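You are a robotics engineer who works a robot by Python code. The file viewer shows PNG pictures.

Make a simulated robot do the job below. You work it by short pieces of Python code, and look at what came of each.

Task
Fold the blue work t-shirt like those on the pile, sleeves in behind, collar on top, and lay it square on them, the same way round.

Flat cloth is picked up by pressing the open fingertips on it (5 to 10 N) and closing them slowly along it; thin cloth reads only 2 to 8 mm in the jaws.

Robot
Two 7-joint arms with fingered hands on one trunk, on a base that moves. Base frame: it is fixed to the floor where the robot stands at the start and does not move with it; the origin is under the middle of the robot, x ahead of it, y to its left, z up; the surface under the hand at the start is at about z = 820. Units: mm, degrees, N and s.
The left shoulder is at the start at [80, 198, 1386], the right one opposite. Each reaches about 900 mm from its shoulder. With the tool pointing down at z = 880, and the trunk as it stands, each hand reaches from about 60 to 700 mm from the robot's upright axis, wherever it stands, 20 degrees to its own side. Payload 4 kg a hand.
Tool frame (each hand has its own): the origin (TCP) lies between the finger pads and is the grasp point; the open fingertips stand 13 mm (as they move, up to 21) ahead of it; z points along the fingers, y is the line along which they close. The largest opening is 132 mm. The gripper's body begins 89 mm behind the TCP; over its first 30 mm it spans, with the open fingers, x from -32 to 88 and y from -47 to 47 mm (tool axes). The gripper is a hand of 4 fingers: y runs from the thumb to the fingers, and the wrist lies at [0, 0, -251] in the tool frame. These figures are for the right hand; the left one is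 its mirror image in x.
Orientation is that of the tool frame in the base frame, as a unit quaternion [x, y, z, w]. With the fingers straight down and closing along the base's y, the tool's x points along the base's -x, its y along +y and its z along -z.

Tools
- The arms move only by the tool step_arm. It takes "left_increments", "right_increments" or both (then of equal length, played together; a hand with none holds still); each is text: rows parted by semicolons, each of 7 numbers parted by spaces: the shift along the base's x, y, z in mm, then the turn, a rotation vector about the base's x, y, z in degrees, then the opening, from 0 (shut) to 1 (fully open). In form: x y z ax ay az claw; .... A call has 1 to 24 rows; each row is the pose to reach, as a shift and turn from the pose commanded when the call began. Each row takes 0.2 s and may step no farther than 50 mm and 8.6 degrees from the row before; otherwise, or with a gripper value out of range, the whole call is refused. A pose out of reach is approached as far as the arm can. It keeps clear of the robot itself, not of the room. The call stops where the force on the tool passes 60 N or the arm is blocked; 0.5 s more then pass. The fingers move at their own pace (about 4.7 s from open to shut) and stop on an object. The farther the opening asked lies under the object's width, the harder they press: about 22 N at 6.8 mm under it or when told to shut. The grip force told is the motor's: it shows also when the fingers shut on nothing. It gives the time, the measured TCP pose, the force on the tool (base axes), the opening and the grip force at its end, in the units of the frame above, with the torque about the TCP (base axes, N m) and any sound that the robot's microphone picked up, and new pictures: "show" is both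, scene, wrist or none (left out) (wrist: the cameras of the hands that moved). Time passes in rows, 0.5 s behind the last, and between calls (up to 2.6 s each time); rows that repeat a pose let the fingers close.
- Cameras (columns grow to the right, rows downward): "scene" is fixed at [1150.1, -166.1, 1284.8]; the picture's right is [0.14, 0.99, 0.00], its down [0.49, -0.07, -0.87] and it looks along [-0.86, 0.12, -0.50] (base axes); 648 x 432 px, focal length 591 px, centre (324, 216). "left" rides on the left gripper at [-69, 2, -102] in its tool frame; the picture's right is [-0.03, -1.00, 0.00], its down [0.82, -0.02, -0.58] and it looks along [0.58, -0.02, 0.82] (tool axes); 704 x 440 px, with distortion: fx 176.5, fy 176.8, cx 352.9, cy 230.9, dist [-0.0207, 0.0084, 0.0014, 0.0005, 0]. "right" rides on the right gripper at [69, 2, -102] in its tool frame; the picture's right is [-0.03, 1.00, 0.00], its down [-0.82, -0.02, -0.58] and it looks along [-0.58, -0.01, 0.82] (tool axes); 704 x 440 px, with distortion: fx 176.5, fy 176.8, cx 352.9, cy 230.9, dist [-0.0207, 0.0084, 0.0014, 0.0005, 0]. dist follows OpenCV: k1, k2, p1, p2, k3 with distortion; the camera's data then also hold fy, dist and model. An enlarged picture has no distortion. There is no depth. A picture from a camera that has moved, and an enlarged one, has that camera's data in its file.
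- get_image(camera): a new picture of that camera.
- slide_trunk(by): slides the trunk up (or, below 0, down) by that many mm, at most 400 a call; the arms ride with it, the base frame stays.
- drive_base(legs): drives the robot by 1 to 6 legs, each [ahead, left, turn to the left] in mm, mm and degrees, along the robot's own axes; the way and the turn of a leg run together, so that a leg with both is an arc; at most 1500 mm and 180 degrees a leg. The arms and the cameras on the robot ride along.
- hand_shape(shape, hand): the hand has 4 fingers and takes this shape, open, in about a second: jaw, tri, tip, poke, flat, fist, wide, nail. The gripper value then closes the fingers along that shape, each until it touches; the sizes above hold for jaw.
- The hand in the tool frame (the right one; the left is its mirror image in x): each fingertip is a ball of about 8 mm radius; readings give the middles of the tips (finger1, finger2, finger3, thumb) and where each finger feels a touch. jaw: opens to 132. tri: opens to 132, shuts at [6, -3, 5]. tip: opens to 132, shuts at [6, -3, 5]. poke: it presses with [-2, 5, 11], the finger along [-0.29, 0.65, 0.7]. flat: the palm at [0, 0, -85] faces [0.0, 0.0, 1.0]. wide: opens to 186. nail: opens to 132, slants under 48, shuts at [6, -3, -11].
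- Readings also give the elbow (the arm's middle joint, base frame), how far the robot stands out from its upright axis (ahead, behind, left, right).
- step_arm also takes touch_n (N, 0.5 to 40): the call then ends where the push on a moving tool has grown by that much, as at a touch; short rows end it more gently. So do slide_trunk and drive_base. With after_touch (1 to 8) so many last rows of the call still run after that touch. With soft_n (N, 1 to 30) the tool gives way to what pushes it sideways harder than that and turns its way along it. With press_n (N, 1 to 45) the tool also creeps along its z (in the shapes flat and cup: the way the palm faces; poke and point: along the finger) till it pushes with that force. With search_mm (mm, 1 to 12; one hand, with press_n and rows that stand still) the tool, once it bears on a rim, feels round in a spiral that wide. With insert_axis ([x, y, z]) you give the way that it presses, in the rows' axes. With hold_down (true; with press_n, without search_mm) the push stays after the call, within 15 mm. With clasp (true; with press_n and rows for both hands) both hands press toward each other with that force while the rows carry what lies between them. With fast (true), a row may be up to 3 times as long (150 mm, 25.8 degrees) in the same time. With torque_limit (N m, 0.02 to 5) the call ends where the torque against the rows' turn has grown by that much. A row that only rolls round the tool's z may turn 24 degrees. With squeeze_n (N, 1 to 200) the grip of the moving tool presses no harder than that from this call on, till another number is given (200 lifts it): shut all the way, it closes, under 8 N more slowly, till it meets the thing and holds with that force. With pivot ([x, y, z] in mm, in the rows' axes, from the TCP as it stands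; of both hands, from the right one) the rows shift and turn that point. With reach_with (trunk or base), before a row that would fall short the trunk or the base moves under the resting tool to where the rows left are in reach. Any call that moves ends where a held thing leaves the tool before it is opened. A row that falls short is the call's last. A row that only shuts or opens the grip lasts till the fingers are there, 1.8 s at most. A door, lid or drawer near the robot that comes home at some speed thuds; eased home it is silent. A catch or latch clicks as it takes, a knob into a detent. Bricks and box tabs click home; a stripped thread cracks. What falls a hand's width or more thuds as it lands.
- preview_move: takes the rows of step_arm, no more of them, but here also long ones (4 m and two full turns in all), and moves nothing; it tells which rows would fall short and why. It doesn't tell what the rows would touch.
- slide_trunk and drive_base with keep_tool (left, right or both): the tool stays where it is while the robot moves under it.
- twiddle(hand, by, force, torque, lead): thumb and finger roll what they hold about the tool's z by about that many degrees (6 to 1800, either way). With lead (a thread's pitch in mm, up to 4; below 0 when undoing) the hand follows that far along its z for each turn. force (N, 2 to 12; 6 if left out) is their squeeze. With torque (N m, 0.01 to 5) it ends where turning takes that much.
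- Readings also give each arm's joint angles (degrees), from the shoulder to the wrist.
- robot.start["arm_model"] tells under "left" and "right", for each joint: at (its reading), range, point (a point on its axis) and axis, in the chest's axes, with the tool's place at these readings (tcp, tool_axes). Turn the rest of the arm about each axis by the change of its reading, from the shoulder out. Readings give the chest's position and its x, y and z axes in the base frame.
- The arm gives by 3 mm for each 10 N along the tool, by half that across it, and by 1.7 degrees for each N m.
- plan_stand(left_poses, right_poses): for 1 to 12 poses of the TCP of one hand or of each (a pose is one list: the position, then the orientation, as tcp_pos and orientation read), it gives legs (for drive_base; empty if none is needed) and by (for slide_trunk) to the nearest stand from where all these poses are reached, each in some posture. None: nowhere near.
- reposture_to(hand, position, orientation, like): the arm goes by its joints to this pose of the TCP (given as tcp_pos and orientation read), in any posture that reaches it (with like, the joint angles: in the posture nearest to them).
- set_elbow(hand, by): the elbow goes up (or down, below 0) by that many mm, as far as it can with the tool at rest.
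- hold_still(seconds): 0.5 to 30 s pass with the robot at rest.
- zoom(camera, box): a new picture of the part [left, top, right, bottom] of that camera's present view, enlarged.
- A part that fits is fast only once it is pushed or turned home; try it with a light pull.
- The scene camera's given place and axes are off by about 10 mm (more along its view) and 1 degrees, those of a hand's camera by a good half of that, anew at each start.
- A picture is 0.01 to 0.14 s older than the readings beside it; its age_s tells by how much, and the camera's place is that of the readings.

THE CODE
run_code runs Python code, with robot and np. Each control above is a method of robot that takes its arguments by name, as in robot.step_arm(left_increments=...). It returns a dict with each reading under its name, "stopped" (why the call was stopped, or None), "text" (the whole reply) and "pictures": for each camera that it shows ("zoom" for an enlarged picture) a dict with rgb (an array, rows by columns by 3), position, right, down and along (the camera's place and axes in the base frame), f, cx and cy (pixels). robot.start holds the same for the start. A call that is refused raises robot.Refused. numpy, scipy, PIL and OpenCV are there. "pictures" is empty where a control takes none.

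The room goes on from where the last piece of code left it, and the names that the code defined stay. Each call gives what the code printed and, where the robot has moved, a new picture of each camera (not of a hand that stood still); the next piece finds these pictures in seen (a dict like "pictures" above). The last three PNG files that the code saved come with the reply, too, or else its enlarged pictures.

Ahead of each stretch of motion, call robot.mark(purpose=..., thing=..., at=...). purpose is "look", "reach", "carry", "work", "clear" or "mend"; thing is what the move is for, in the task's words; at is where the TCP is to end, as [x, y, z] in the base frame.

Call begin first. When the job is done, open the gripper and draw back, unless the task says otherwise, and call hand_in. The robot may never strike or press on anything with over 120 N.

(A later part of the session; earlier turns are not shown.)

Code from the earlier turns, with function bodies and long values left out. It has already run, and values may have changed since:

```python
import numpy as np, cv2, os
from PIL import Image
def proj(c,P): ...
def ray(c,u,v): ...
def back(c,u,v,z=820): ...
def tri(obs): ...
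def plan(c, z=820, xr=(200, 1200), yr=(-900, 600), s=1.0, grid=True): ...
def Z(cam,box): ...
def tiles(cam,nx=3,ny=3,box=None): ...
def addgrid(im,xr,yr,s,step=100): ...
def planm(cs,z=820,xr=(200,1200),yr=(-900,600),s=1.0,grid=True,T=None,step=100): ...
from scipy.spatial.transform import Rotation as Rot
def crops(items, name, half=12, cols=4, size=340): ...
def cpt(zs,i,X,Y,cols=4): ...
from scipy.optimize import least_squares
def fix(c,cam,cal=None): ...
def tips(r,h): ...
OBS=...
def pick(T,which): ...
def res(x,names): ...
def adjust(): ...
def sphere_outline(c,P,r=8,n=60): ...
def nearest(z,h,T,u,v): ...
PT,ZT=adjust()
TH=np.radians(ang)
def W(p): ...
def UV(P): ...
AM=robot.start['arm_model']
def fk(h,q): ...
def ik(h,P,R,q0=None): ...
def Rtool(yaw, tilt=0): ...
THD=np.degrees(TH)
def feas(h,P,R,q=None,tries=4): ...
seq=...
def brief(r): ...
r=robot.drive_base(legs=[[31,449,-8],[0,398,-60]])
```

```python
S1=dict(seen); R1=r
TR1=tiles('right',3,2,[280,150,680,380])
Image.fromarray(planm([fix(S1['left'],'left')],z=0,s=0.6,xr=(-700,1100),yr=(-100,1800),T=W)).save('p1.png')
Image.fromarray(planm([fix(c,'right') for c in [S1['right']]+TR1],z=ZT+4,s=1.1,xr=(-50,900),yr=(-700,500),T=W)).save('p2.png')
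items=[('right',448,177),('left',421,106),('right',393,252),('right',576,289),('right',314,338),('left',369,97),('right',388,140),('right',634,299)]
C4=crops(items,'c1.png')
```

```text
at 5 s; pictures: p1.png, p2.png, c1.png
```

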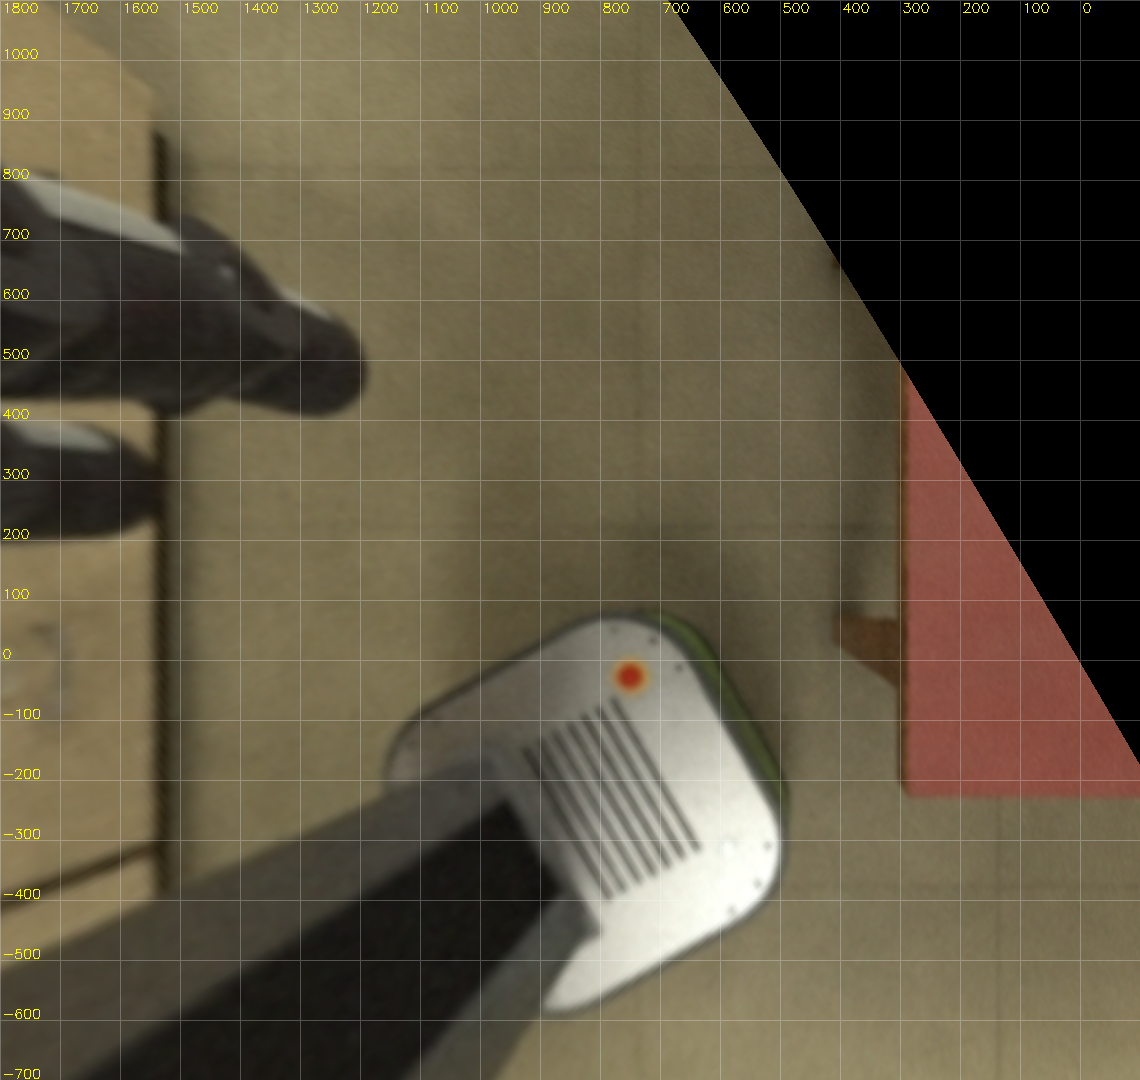

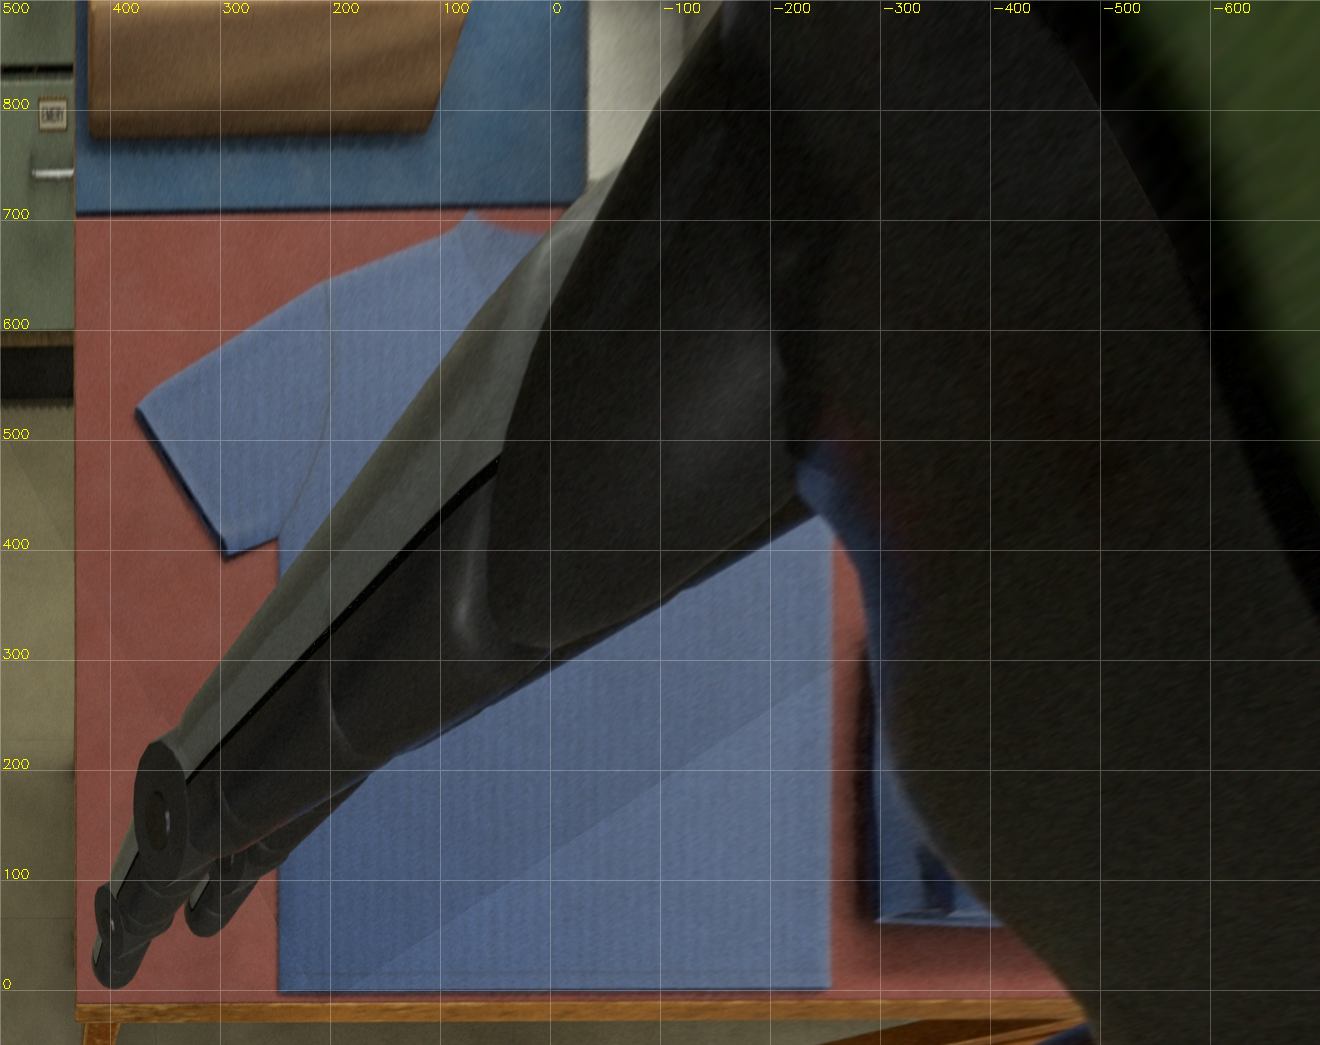

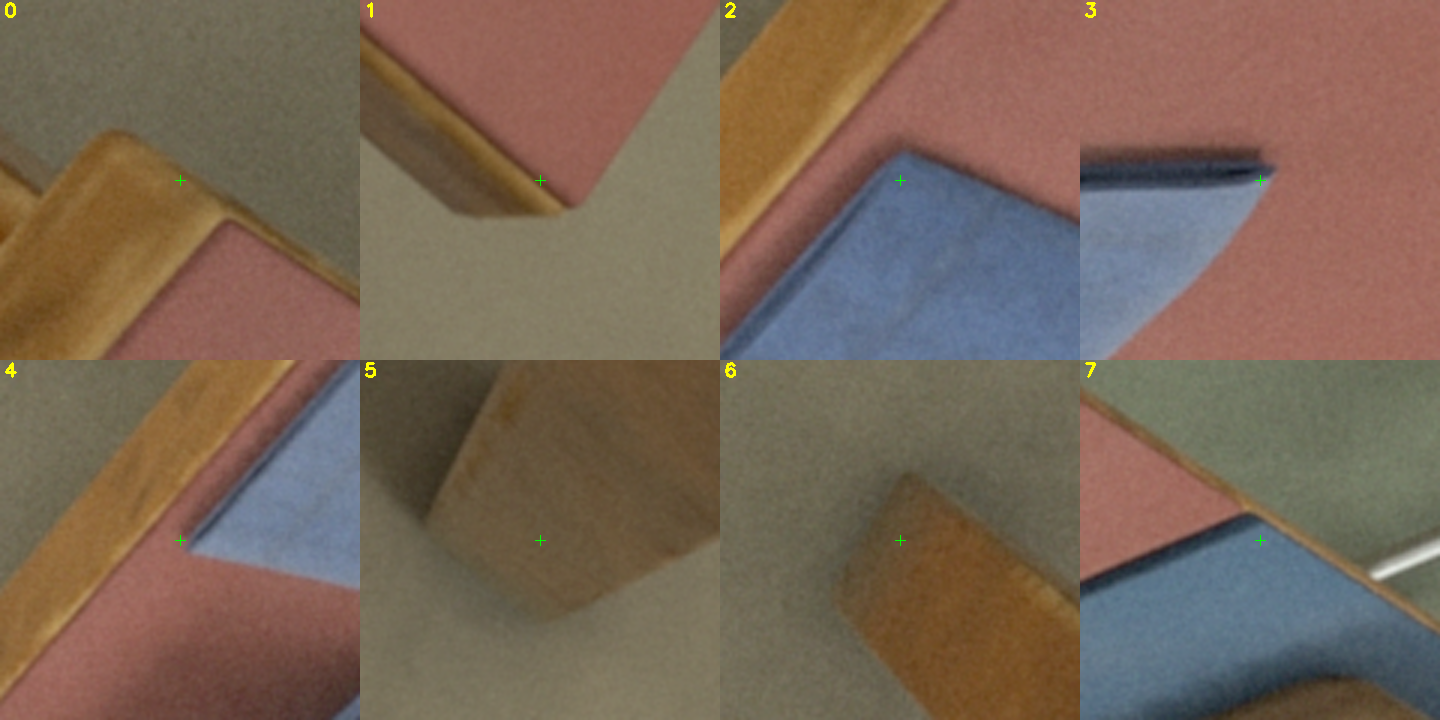

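```python
OBS['tcorner']+=[('right',cpt(C4,0,228,217)),('left',cpt(C4,1,573,210))]
OBS['hemL']+=[('right',cpt(C4,2,908,153))]
OBS['hemR']+=[('right',cpt(C4,4,186,553))]
PT,ZT=adjust()
for n in PT: print(n,np.round(UV(PT[n]),1))
a=Z('right',[470,280,704,440]); im=np.clip(255*(a['rgb']/255.)**0.7,0,255).astype(np.uint8)
Image.fromarray(im[::-1,::-1]).resize((1408,884),Image.LANCZOS).save('z1.png'); ZA=a
```

```text
cost 19.158121912433618 zt 819.6047444978051 1.3900941095439767
{'scene': array([-3.63, 13.8 ,  0.96, -0.14,  0.25, -0.06]), 'left': array([-5.53,  1.08, 10.95,  0.6 , -0.29, -0.38]), 'right': array([ 2.37, -2.74, -7.94, -0.06,  0.48, -0.5 ])}
tcorner [425.7 392.1 819.5] [1.  1.2 1.4]
hemL [407.6 207.9 822.8] [1.  1.  1.4]
hemR [ 339.6 -283.2  823.5] [1.3 1.5 1.7]
pitR [ 749.9 -342.2  823.1] [2.6 1.7 1.7]
slvR [ 723.1 -384.2  823.6] [2.5 1.8 1.6]
ringB [755.8 -95.4 824.3] [2.5 3.1 1.7]
pileNL [ 383.6 -319.3  870.3] [5.  4.6 6. ]
tcorner [ -8.8 432.6 819.5]
hemL [ -1.1 247.7 822.8]
hemR [-4.000e-01 -2.481e+02  8.235e+02]
pitR [ 414.1 -249.7  823.1]
slvR [ 393.3 -295.   823.6]
ringB [385.7  -4.4 824.3]
pileNL [  48.2 -277.8  870.3]
at 5 s; pictures: z1.png
```

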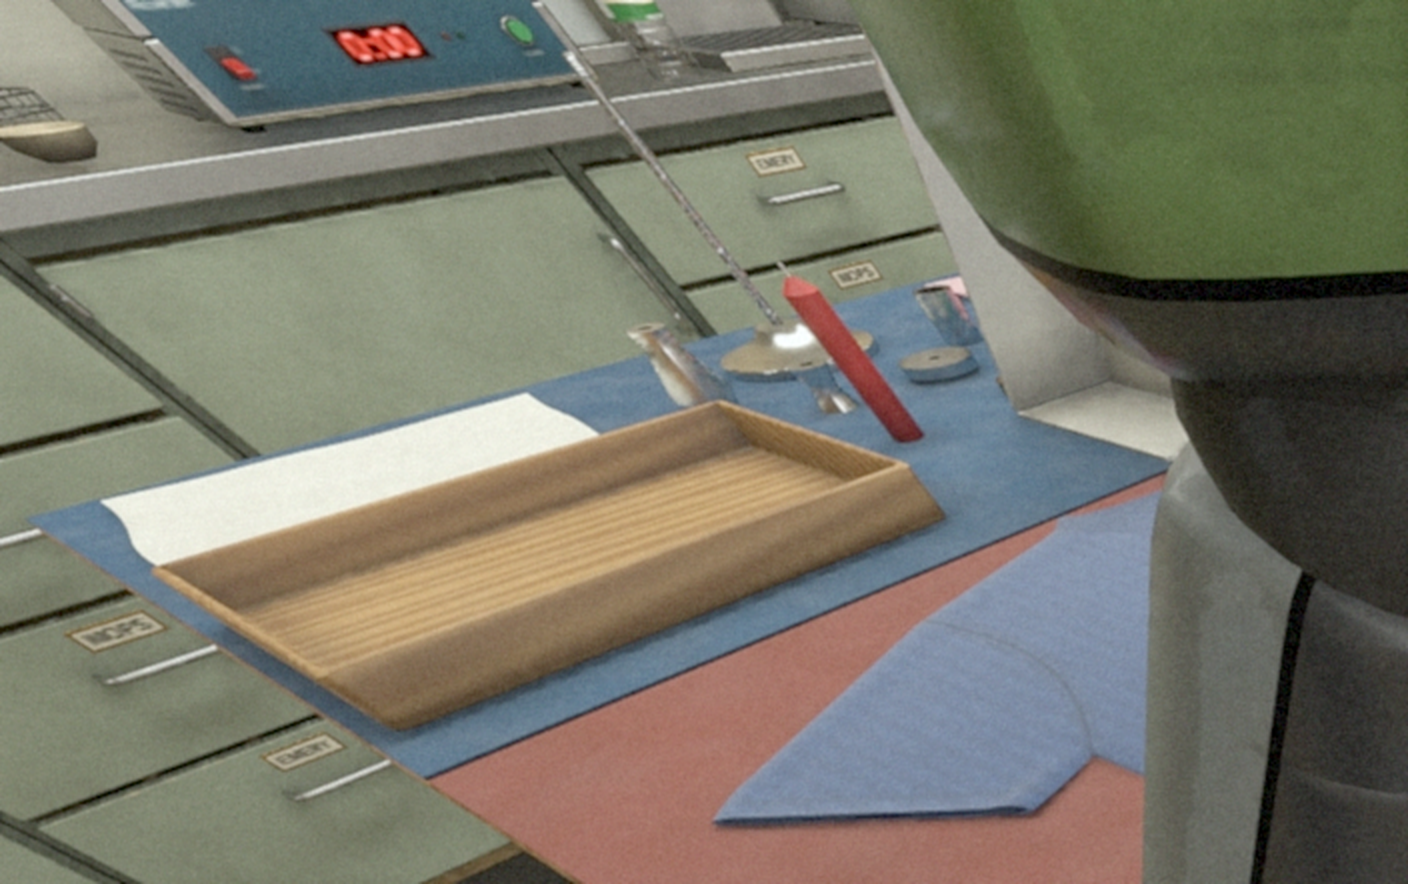

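```python
fa=fix(ZA,'right')
for n,(X,Y) in dict(candle=(908,437),wall=(1020,412),flap=(1168,458),tray=(945,517)).items():
    print(n,np.round(UV(back(fa,703-X/2,441-Y/2,820))))
def legs_to(pose,targets):
    # pose, targets: (u,v,heading) in the table's axes -> constant-twist legs
    out=[]
    for t in targets:
        a=np.radians(pose[2]); d=np.array(t[:2],float)-pose[:2]; w=np.radians(t[2]-pose[2])
        m=a+w/2; k=1 if abs(w)<1e-6 else (w/2)/np.sin(w/2)
        out.append([float(round(k*(d[0]*np.cos(m)+d[1]*np.sin(m)),1)),float(round(k*(-d[0]*np.sin(m)+d[1]*np.cos(m)),1)),float(round(t[2]-pose[2],1))])
        pose=np.array(t,float)
    return out
def rpose(r):
    x,y,hd=r['robot x, y, heading']; return np.array(list(UV(np.array([x,y,0.]))[:2])+[hd-THD])
L=legs_to(rpose(r),[(215,760,-90),(352,622,-90)]); print(L)
robot.mark(purpose='reach',thing='blue work t-shirt',at=[float(a) for a in W([168,281,1019])])
r=robot.drive_base(legs=L); brief(r)
```

```text
candle [956.  41. 820.]
wall [927. -35. 820.]
flap [733. -33. 820.]
tray [782. 113. 820.]
[[103.1, 398.7, -29.8], [138.0, 137.0, 0.0]]
stopped None
time_s 9.8
robot x, y, heading [809.1, 526.8, -97.9]
chest position [811.3, 527.9, 1386.3]
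left_tcp_pos [856.5, 214.6, 1046.8]
left_contact_force [0.5, 1.3, 0.8]
left_width 131.8
left_grasp_force 0.1
left_joint angles [-25.8, -65.2, 95.2, 87.8, 106.8, 162.9, -137.4]
right_tcp_pos [581.1, 216.9, 1019.0]
right_contact_force [1.5, 2.4, -0.4]
right_width 131.8
right_grasp_force 0.1
right_joint angles [-2.8, -60.0, 89.9, 85.1, 115.1, 153.8, 28.0]
left uv [ 442.5  316.6 1046.8]
right uv [ 169.4  280.7 1019. ]
robot uv [352.3 619.2] -89.9
at 10 s; pictures: scene, right, left
```

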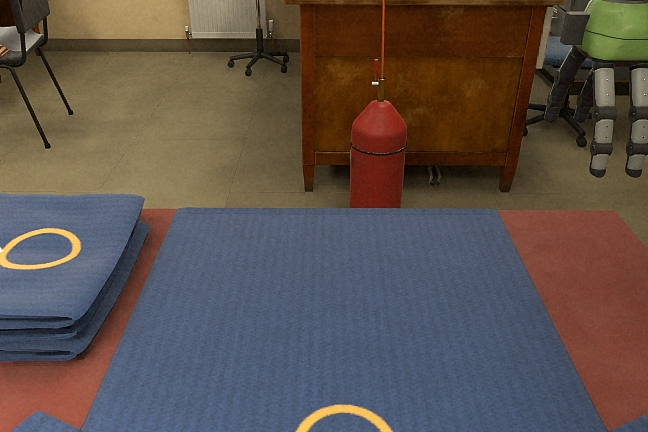

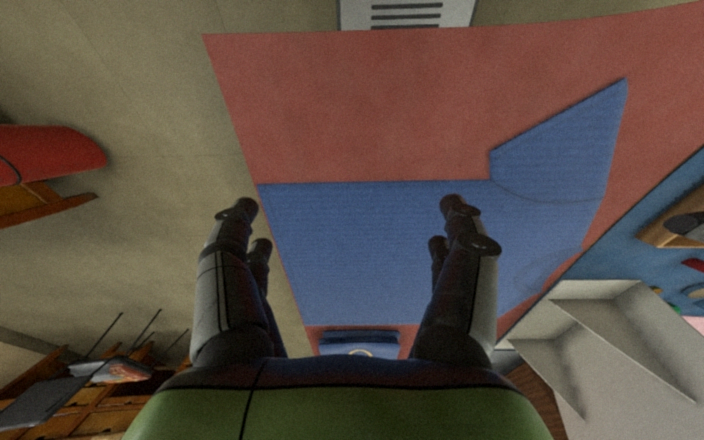

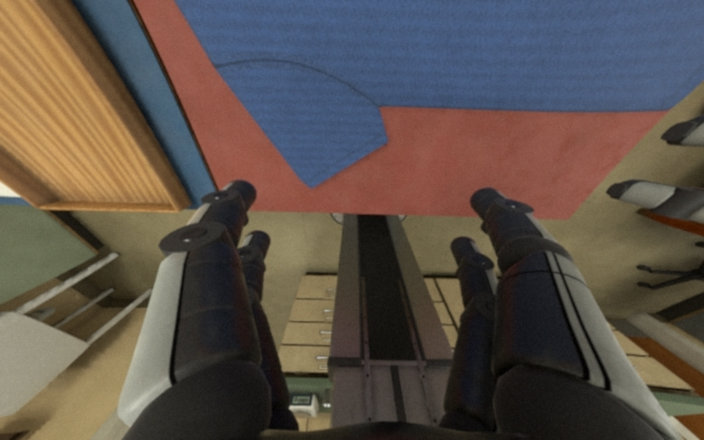

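```python
S2=dict(seen); R2=r
TR2=tiles('right',3,3,[180,10,704,380]); TL2=tiles('left',3,2,[100,0,704,230])
Image.fromarray(planm([fix(c,'right') for c in [S2['right']]+TR2],z=823,s=1.3,xr=(-50,760),yr=(-500,470),T=W)).save('p1.png')
Image.fromarray(planm([fix(c,'left') for c in [S2['left']]+TL2],z=823,s=1.3,xr=(-50,760),yr=(50,470),T=W)).save('p2.png')
ZP2=Z('right',[305,310,415,378]); im=np.clip(255*(ZP2['rgb']/255.)**0.7,0,255).astype(np.uint8)
Image.fromarray(im[::-1,::-1]).resize((1408,884),Image.LANCZOS).save('z1.png')
```

```text
at 10 s; pictures: p1.png, p2.png, z1.png
```

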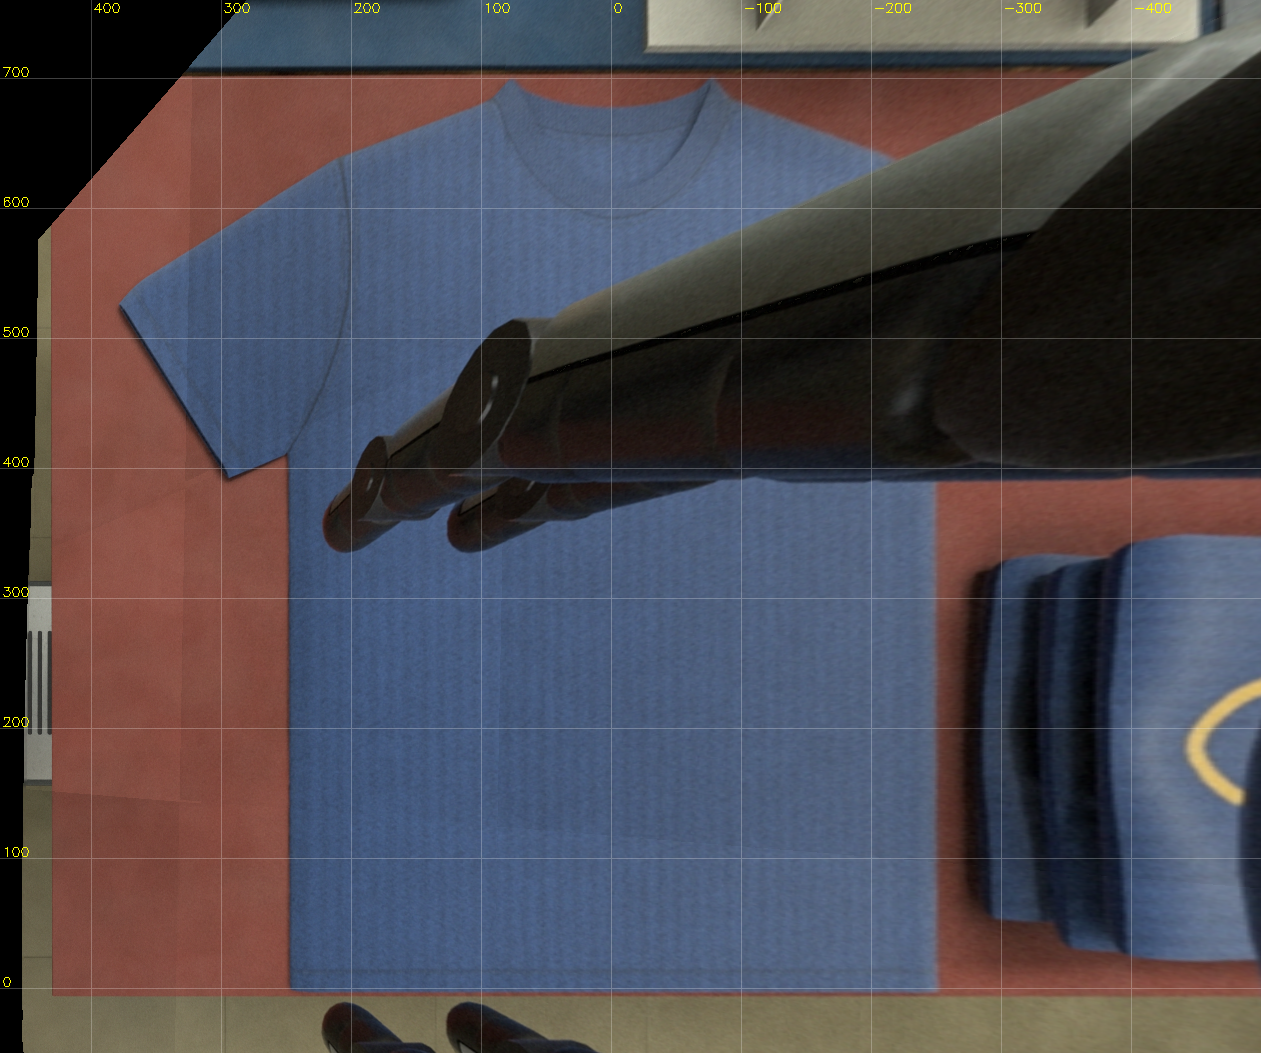

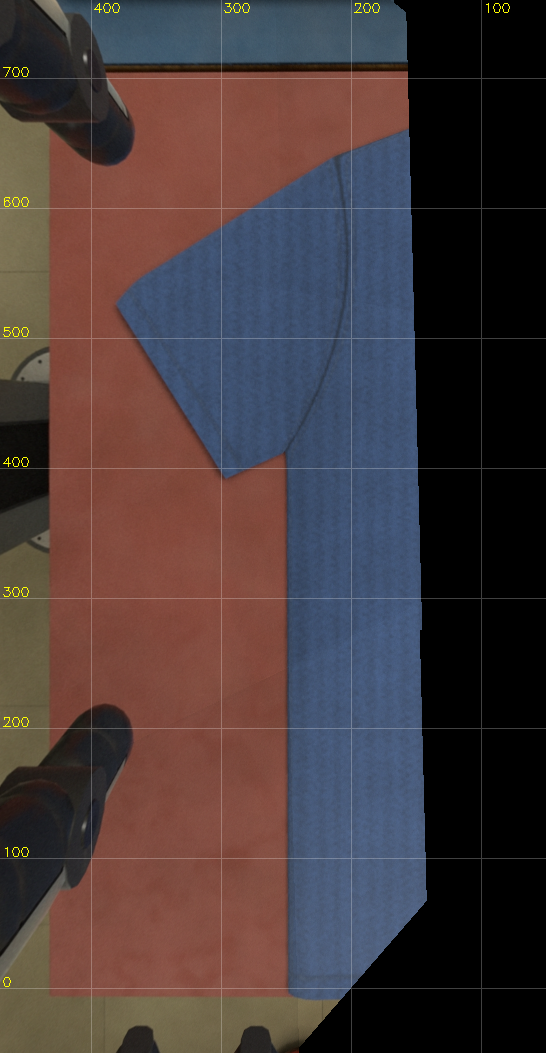

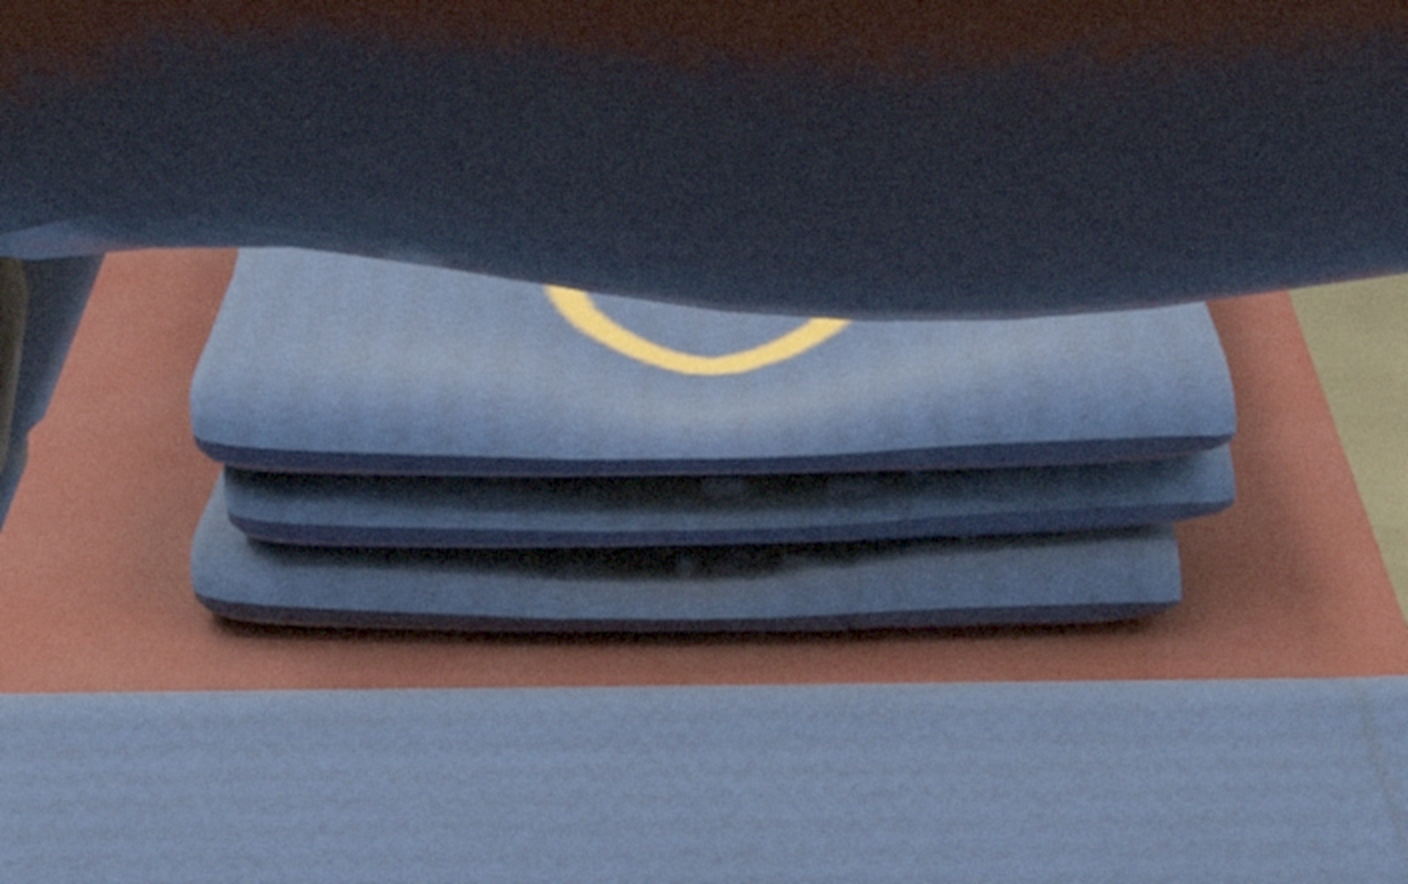

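```python
from scipy.interpolate import PchipInterpolator, CubicSpline
LAST=r
def cur(h): return np.array(LAST[h+'_tcp_pos'],float),Rot.from_quat(LAST[h+'_orientation']),LAST[h+'_width']/132
def ease(n,a=0.2,b=0.2):
    t=np.linspace(0,1,2001); v=np.ones_like(t)
    if a>0: v=np.minimum(v,0.15+t/a)
    if b>0: v=np.minimum(v,0.15+(1-t)/b)
    s=np.cumsum(v); s=(s-s[0])/(s[-1]-s[0]); return np.interp(np.arange(1,n+1)/n,t,s)
def rows(h,wps,n,ts=None,g0=None,a=0.2,b=0.2):
    # wps: (uvz, R (base), opening)
    p0,r0,g=cur(h); g=g if g0 is None else g0
    P=[np.zeros(3)]+[W(w[0])-p0 for w in wps]
    A=[np.zeros(3)]+[np.degrees((Rot.from_matrix(w[1])*r0.inv()).as_rotvec()) for w in wps]
    G=[g]+[w[2] for w in wps]
    X=np.hstack([P,A,np.array(G)[:,None]])
    if ts is None:
        d=np.linalg.norm(np.diff(X[:,:3],axis=0),axis=1)+1e-3; ts=np.concatenate([[0],np.cumsum(d)])/d.sum()
    Y=PchipInterpolator(ts,X)(ease(n,a,b)); Y[:,6]=np.clip(Y[:,6],0,1)
    return Y
def txt(Y): return '; '.join(' '.join(f'{a:.3f}' for a in y) for y in Y)
def chk(Y):
    Y0=np.vstack([np.zeros(7),Y]); R=Rot.from_rotvec(np.radians(Y0[:,3:6]))
    return round(np.linalg.norm(np.diff(Y0[:,:3],axis=0),axis=1).max(),1),round(np.degrees((R[1:]*R[:-1].inv()).magnitude()).max(),1)
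def kw(YL,YR):
    k={}
    if YL is not None: k['left_increments']=txt(YL)
    if YR is not None: k['right_increments']=txt(YR)
    return k
def prev(YL,YR):
    print([chk(Y) for Y in (YL,YR) if Y is not None]); print(robot.preview_move(**kw(YL,YR))['text'])
def go(YL,YR,**k):
    global LAST
    LAST=robot.step_arm(**kw(YL,YR),**k); brief(LAST); return LAST
def RT(yaw,tilt=0): return Rtool(THD+yaw,tilt)
def mark(p,at,thing='blue work t-shirt'): robot.mark(purpose=p,thing=thing,at=[float(round(a,1)) for a in W(at)])
G=56/132; UL,UR=626,32
YL=rows('left',[([590,180,960],RT(-105),0.55),([UL,138,875],RT(-90),G)],16,ts=[0,.65,1])
YR=rows('right',[([55,170,950],RT(-105),0.55),([UR,138,875],RT(-90),G)],16,ts=[0,.65,1])
prev(YL,YR)
```

```text
[(np.float64(27.4), np.float64(10.3)), (np.float64(22.0), np.float64(10.3))]
right hand would fall short: row 5, 6, 7, 8, 9, 10, 11 (row 5: the arm would meet the robot's body; short by 20.0 mm and 9.0 degrees; another posture of the arm reaches the last pose; with reach_with the robot looks for a place from which the rows are in reach)
left fingertips at the last pose, as now bent (base frame): [[1041.0, 85.0, 871.0], [1005.0, 90.0, 871.0], [985.0, -57.0, 871.0], [1020.0, -62.0, 871.0]]
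right fingertips at the last pose, as now bent (base frame): [[417.0, 172.0, 871.0], [452.0, 167.0, 871.0], [432.0, 21.0, 870.0], [396.0, 26.0, 870.0]]
at 10 s; pictures: scene
```

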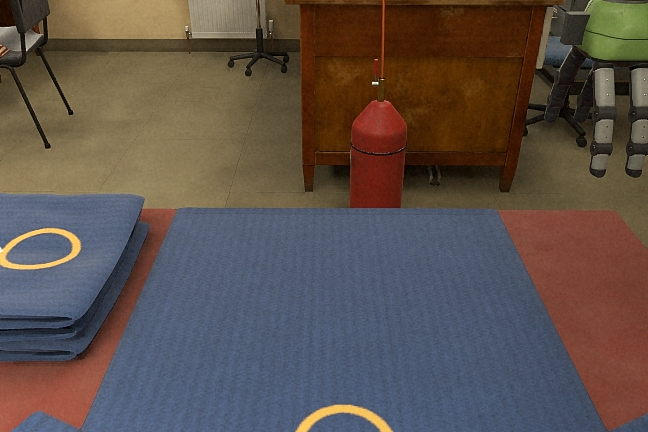

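```python
def direct(h,wps):
    p0,r0,g=cur(h)
    return np.array([list(W(w[0])-p0)+list(np.degrees((Rot.from_matrix(w[1])*r0.inv()).as_rotvec()))+[w[2]] for w in wps])
def ptxt(YL,YR):
    t=robot.preview_move(**kw(YL,YR))['text']; return '\n'.join(l for l in t.split('\n') if 'fingertips' not in l)
for yaw,zz in ((-165,930),(-150,920),(-140,920)):
    YL=rows('left',[([590,160,zz+15],RT(-130),0.6),([UL,138,875],RT(-90),G)],20,ts=[0,.5,1])
    YR=rows('right',[([60,160,zz],RT(yaw),0.6),([UR,138,875],RT(-90),G)],20,ts=[0,.45,1])
    print(yaw,chk(YL),chk(YR),ptxt(YL,YR))
seq=[(138,838,0),(60,960,10),(-30,1085,20),(140,960,15),(300,850,15),(280,930,5),(60,900,0),(60,838,0),(180,950,5),(250,1020,15),(305,1065,25),(200,950,0),(90,848,-12)]
YL=direct('left',[([600,150,930],RT(-150),G),([UL,138,875],RT(-90),G)]+[([UL,v,z],RT(-90,t),G) for v,z,t in seq])
YR=direct('right',[([50,150,920],RT(-160),G),([UR,138,875],RT(-90),G)]+[([UR,v,z],RT(-90,t),G) for v,z,t in seq])
print(ptxt(YL,YR))
```

```text
-165 (np.float64(34.4), np.float64(6.1)) (np.float64(29.4), np.float64(10.1)) every row is in reach
-150 (np.float64(35.1), np.float64(6.1)) (np.float64(30.4), np.float64(7.0)) every row is in reach
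-140 (np.float64(35.1), np.float64(6.1)) (np.float64(30.4), np.float64(5.3)) every row is in reach
left hand would fall short: row 7 (row 7: the arm would meet the robot's body; short by 3.0 mm and 0.0 degrees; another posture of the arm reaches the last pose; with reach_with the robot looks for a place from which the rows are in reach)
right hand would fall short: row 7 (row 7: the arm would meet the robot's body; short by 61.0 mm and 0.0 degrees; another posture of the arm reaches the last pose; with reach_with the robot looks for a place from which the rows are in reach)
at 10 s; pictures: scene
```

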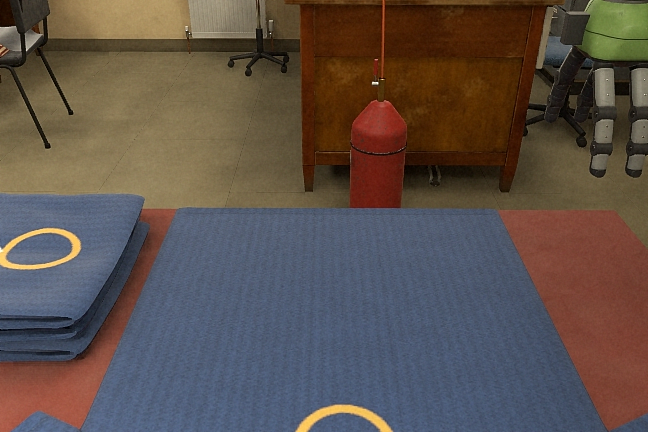

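```python
def test(seq):
    YL=direct('left',[([600,150,930],RT(-150),G),([UL,138,875],RT(-90),G)]+[([UL,v,z],RT(-90,t),G) for v,z,t in seq])
    YR=direct('right',[([50,150,920],RT(-160),G),([UR,138,875],RT(-90),G)]+[([UR,v,z],RT(-90,t),G) for v,z,t in seq])
    return ptxt(YL,YR).replace('; another posture of the arm reaches the last pose; with reach_with the robot looks for a place from which the rows are in reach','')
for end in [(300,850,10),(300,850,5),(300,850,0),(280,850,10),(280,850,15),(260,850,15),(240,850,15)]:
    print(end,test([(138,838,0),(60,960,10),(-30,1085,20),(140,960,15),end]))
```

```text
(300, 850, 10) every row is in reach
(300, 850, 5) every row is in reach
(300, 850, 0) every row is in reach
(280, 850, 10) every row is in reach
(280, 850, 15) every row is in reach
(260, 850, 15) every row is in reach
(240, 850, 15) every row is in reach
at 10 s; pictures: scene
```

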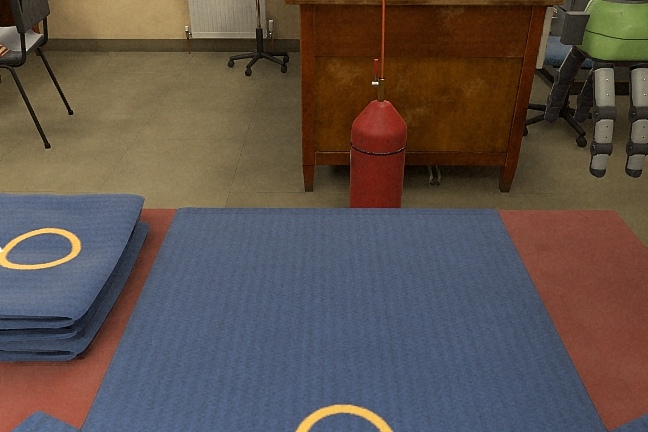

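```python
YL=rows('left',[([590,162,945],RT(-135),0.6),([UL,138,862],RT(-90),G)],18,ts=[0,.52,1])
YR=rows('right',[([60,162,922],RT(-145),0.6),([UR,138,862],RT(-90),G)],18,ts=[0,.48,1])
print(chk(YL),chk(YR)); t=ptxt(YL,YR); print(t)
if 'every row' in t:
    mark('reach',[UR,138,862]); r=go(YL,YR); print(r['left_fingertips'],r['right_fingertips'])
```

```text
(np.float64(36.1), np.float64(6.2)) (np.float64(30.7), np.float64(7.4))
every row is in reach
stopped None
time_s 14.7
robot x, y, heading [809.0, 526.9, -97.9]
chest position [809.4, 527.8, 1383.2]
left_tcp_pos [1012.0, 14.4, 862.6]
left_contact_force [-0.5, 0.2, 0.8]
left_width 56.6
left_grasp_force 0.0
left_joint angles [10.4, -7.8, 41.7, 66.2, 136.4, 124.1, -53.7]
right_tcp_pos [424.6, 96.6, 862.4]
right_contact_force [1.0, 0.0, 0.4]
right_width 55.8
right_grasp_force 0.1
right_joint angles [17.2, -11.8, 59.0, 46.4, 142.1, 114.8, -55.3]
left uv [624.2 139.8 862.6]
right uv [ 31.1 139.8 862.4]
robot uv [352.2 619.3] -89.9
[[-17.8, 36.0, 5.1], [18.2, 35.7, 5.2], [18.5, -36.3, 5.0], [-19.1, -35.3, 5.6]] [[18.0, 35.7, 5.3], [-17.9, 36.5, 5.9], [-18.7, -36.1, 4.4], [18.1, -35.9, 4.7]]
at 15 s; pictures: scene, right, left
```

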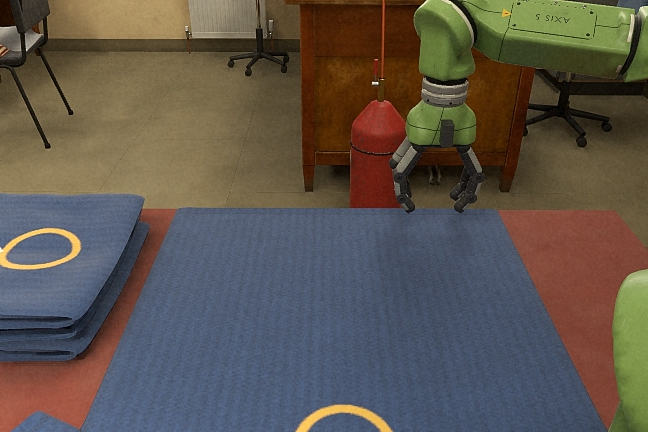

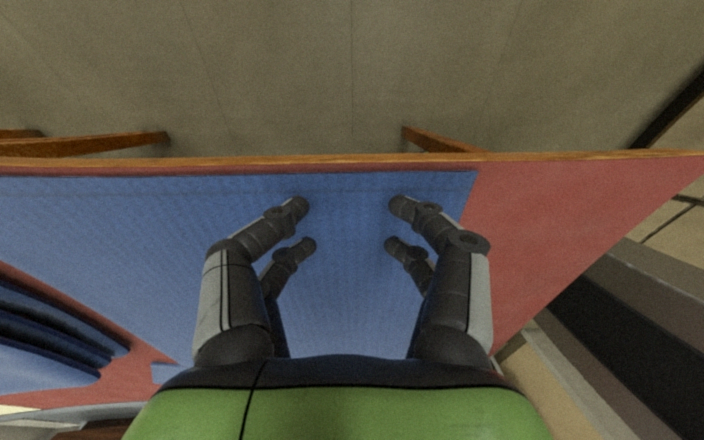

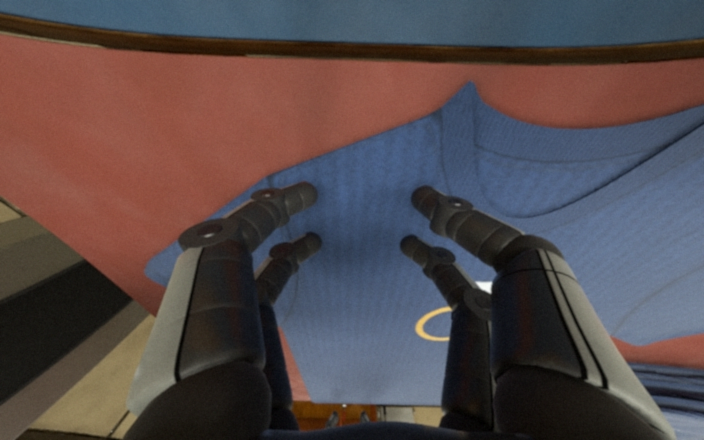

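```python
def overlay(im,pts,xr,yr,s,col=(0,255,0),rad=8):
    for p in pts: cv2.circle(im,(int(round((yr[1]-p[1])*s)),int(round((xr[1]-p[0])*s))),int(rad*s),col,1)
    return im
S3=dict(seen)
o=[]
for h,xr in (('left',(520,730)),('right',(-40,170))):
    yr=(-20,300); im=planm([fix(S3[h],h)],z=824,s=3,xr=xr,yr=yr,T=W,step=50)
    o.append(overlay(im,UV(tips(LAST,h)),xr,yr,3))
Image.fromarray(np.vstack(o)).save('p1.png')
```

```text
at 15 s; pictures: p1.png
```

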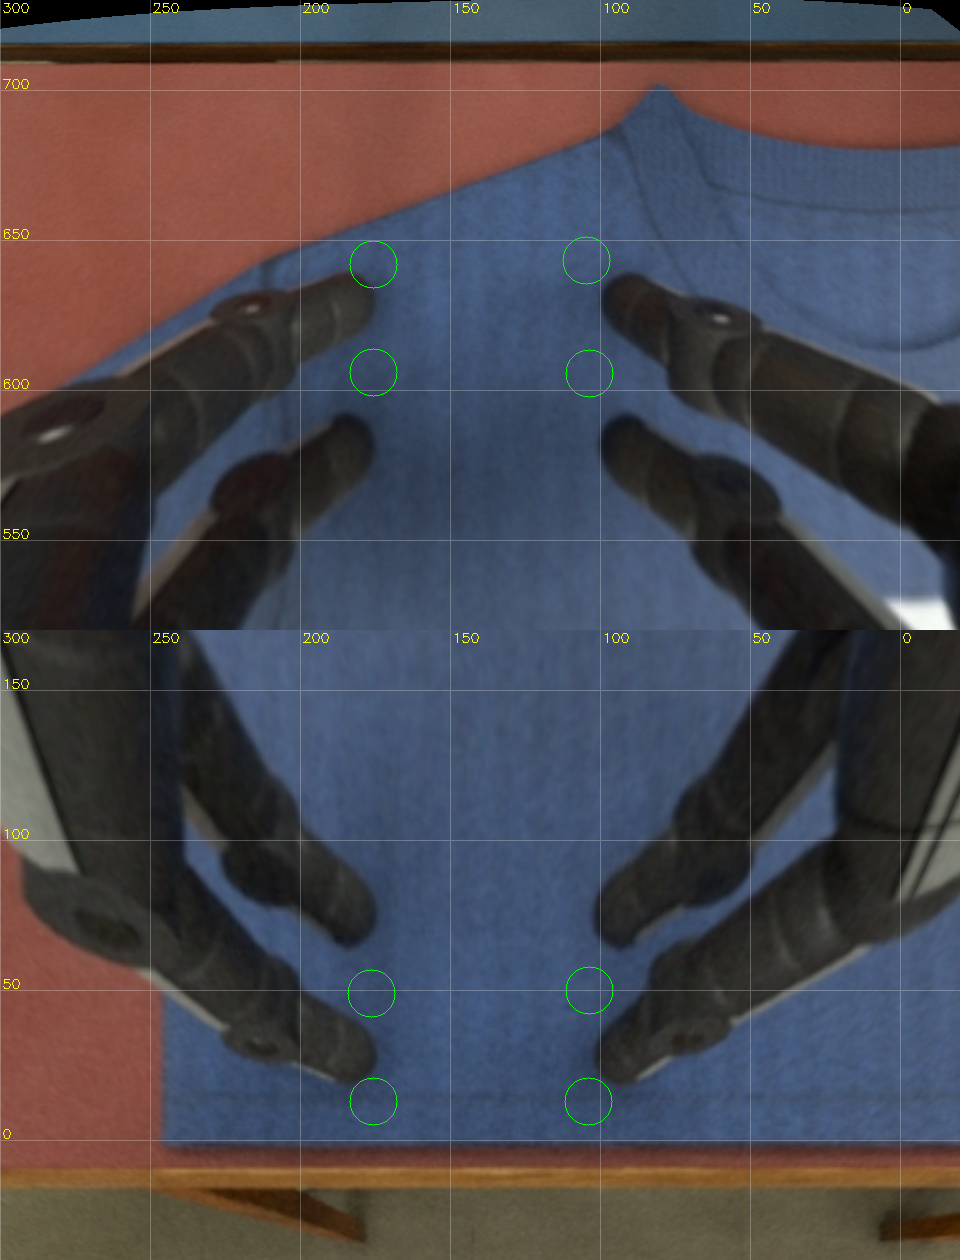

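```python
mark('reach',[UR,138,836])
YL=rows('left',[([UL,138,838],RT(-90),G)],4,g0=G,a=0,b=.6); YR=rows('right',[([UR,138,838],RT(-90),G)],4,g0=G,a=0,b=.6)
r=go(YL,YR)
def closing(g,nh=5,n=14,ne=3):
    gs=[g]*nh+list(np.linspace(g,0,n+1)[1:])+[0]*ne
    Y=np.zeros((len(gs),7)); Y[:,6]=gs; return Y
Y=closing(G)
r=go(Y,Y,press_n=7); print(r['text'])
```

```text
stopped None
time_s 15.9
robot x, y, heading [809.0, 526.9, -97.9]
chest position [809.4, 527.8, 1383.2]
left_tcp_pos [1014.4, 12.4, 838.2]
left_contact_force [-1.5, 1.0, 1.3]
left_width 56.6
left_grasp_force 0.1
left_joint angles [11.0, -5.7, 37.6, 64.5, 140.0, 118.7, -51.1]
right_tcp_pos [424.8, 94.9, 838.2]
right_contact_force [2.0, 0.9, -0.7]
right_width 55.8
right_grasp_force 0.1
right_joint angles [17.0, -9.5, 54.5, 45.3, 144.5, 110.2, -52.7]
left uv [626.9 138.2 838.2]
right uv [ 31.5 138.2 838.2]
robot uv [352.2 619.3] -89.9
stopped None
time_s 26.5
robot x, y, heading [809.0, 526.9, -97.9]
chest position [809.8, 529.1, 1383.3]
left_tcp_pos [1014.5, 11.7, 834.0]
left_contact_force [-1.1, 0.7, 7.6]
left_width 9.8
left_grasp_force 21.9
left_joint angles [10.9, -5.1, 36.6, 64.1, 140.8, 117.4, -50.4]
right_tcp_pos [424.8, 94.1, 833.9]
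right_contact_force [0.8, 0.2, 6.8]
right_width 11.0
right_grasp_force 21.7
right_joint angles [17.0, -8.9, 53.4, 45.4, 145.1, 108.9, -52.1]
left uv [627.1 137.5 834. ]
right uv [ 31.7 137.4 833.9]
robot uv [352.2 619.3] -89.9
time_s: 26.5
left_tcp_pos: [1014.5, 11.7, 834.0]
left_orientation: [0.07, 0.998, -0.002, -0.002]
left_contact_force: [-1.1, 0.7, 7.6]
left_mean force: [-0.69, 1.08, 6.44]
left_ft_torque: [-0.23, -0.05, -0.06]
left_width: 9.8
left_grasp_force: 21.9
left_shape: jaw
left_fingertips: [[-17.8, 7.9, 2.6], [17.9, 7.7, 3.0], [19.0, -7.7, 2.9], [-17.6, -8.6, 3.9]]
left_joint angles: [10.9, -5.1, 36.6, 64.1, 140.8, 117.4, -50.4]
left_elbow: [1000.0, 320.0, 1092.0]
right_tcp_pos: [424.8, 94.1, 833.9]
right_orientation: [0.069, 0.998, -0.002, 0.0]
right_contact_force: [0.8, 0.2, 6.8]
right_mean force: [1.19, 0.73, 6.7]
right_ft_torque: [-0.48, 0.08, 0.02]
right_width: 11.0
right_grasp_force: 21.7
right_shape: jaw
right_fingertips: [[18.4, 8.9, 3.6], [-18.3, 9.1, 3.4], [-18.4, -8.0, 2.3], [18.7, -9.5, 3.1]]
right_joint angles: [17.0, -8.9, 53.4, 45.4, 145.1, 108.9, -52.1]
right_elbow: [554.0, 373.0, 1123.0]
left joints allow a turn about the tool's z of: [130.0, -220.0]
right joints allow a turn about the tool's z of: [230.0, -120.0]
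trunk travel left (down, up): [-796.0, 44.0]
robot x, y, heading: [809.0, 526.9, -97.9]
stands out: [550.0, 280.0, 370.0, 420.0]
chest position: [809.8, 529.1, 1383.3]
chest axes: [[-0.1392, -0.9903, -0.0011], [0.9903, -0.1392, 0.0], [-0.0001, -0.0011, 1.0]]
at 27 s; pictures: scene, right, left
```

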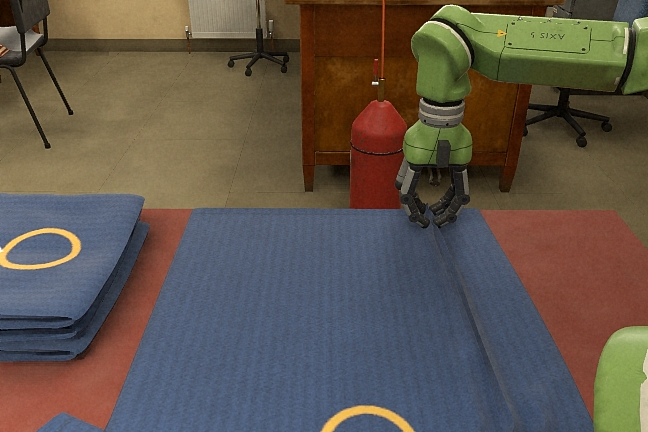

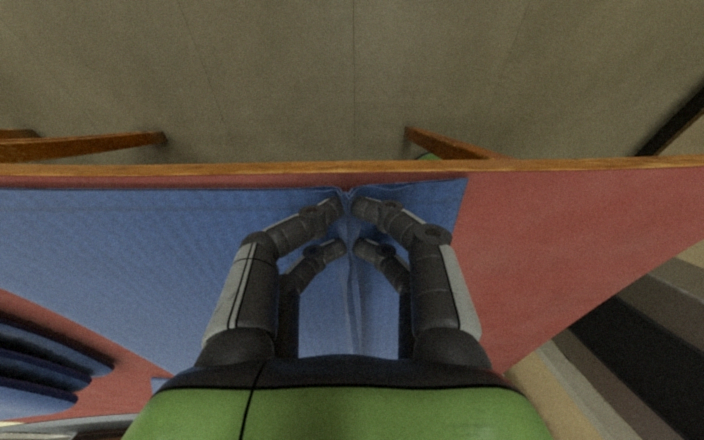

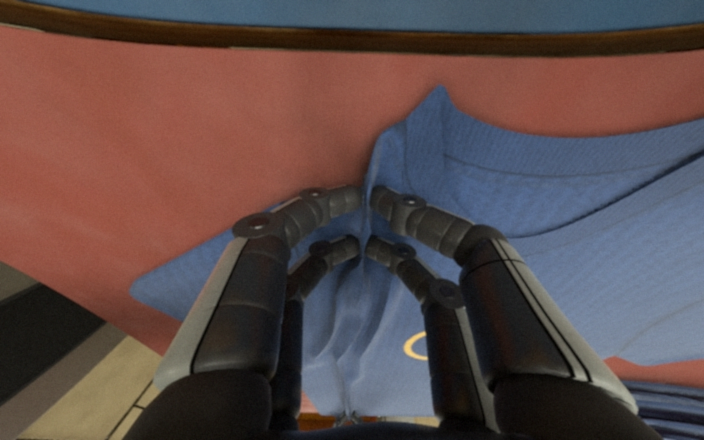

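```python
def show(lst,name,cols=2,g=0.7):
    ims=[]
    for cam,box in lst:
        z=Z(cam,box); im=np.clip(255*(z['rgb']/255.)**g,0,255).astype(np.uint8)
        ims.append(cv2.resize(im,(704,442)))
    while len(ims)%cols: ims.append(np.zeros_like(ims[0]))
    Image.fromarray(np.vstack([np.hstack(ims[i:i+cols]) for i in range(0,len(ims),cols)])).save(name)
show([('right',[270,170,430,290]),('left',[280,110,460,290]),('scene',[370,170,520,270]),('left',[270,270,470,430])],'z1.png')
Image.fromarray(planm([fix(seen['scene'],'scene')],z=824,s=1.5,xr=(-50,450),yr=(-400,450),T=W)).save('p1.png')
```

```text
at 27 s; pictures: z1.png, p1.png
```

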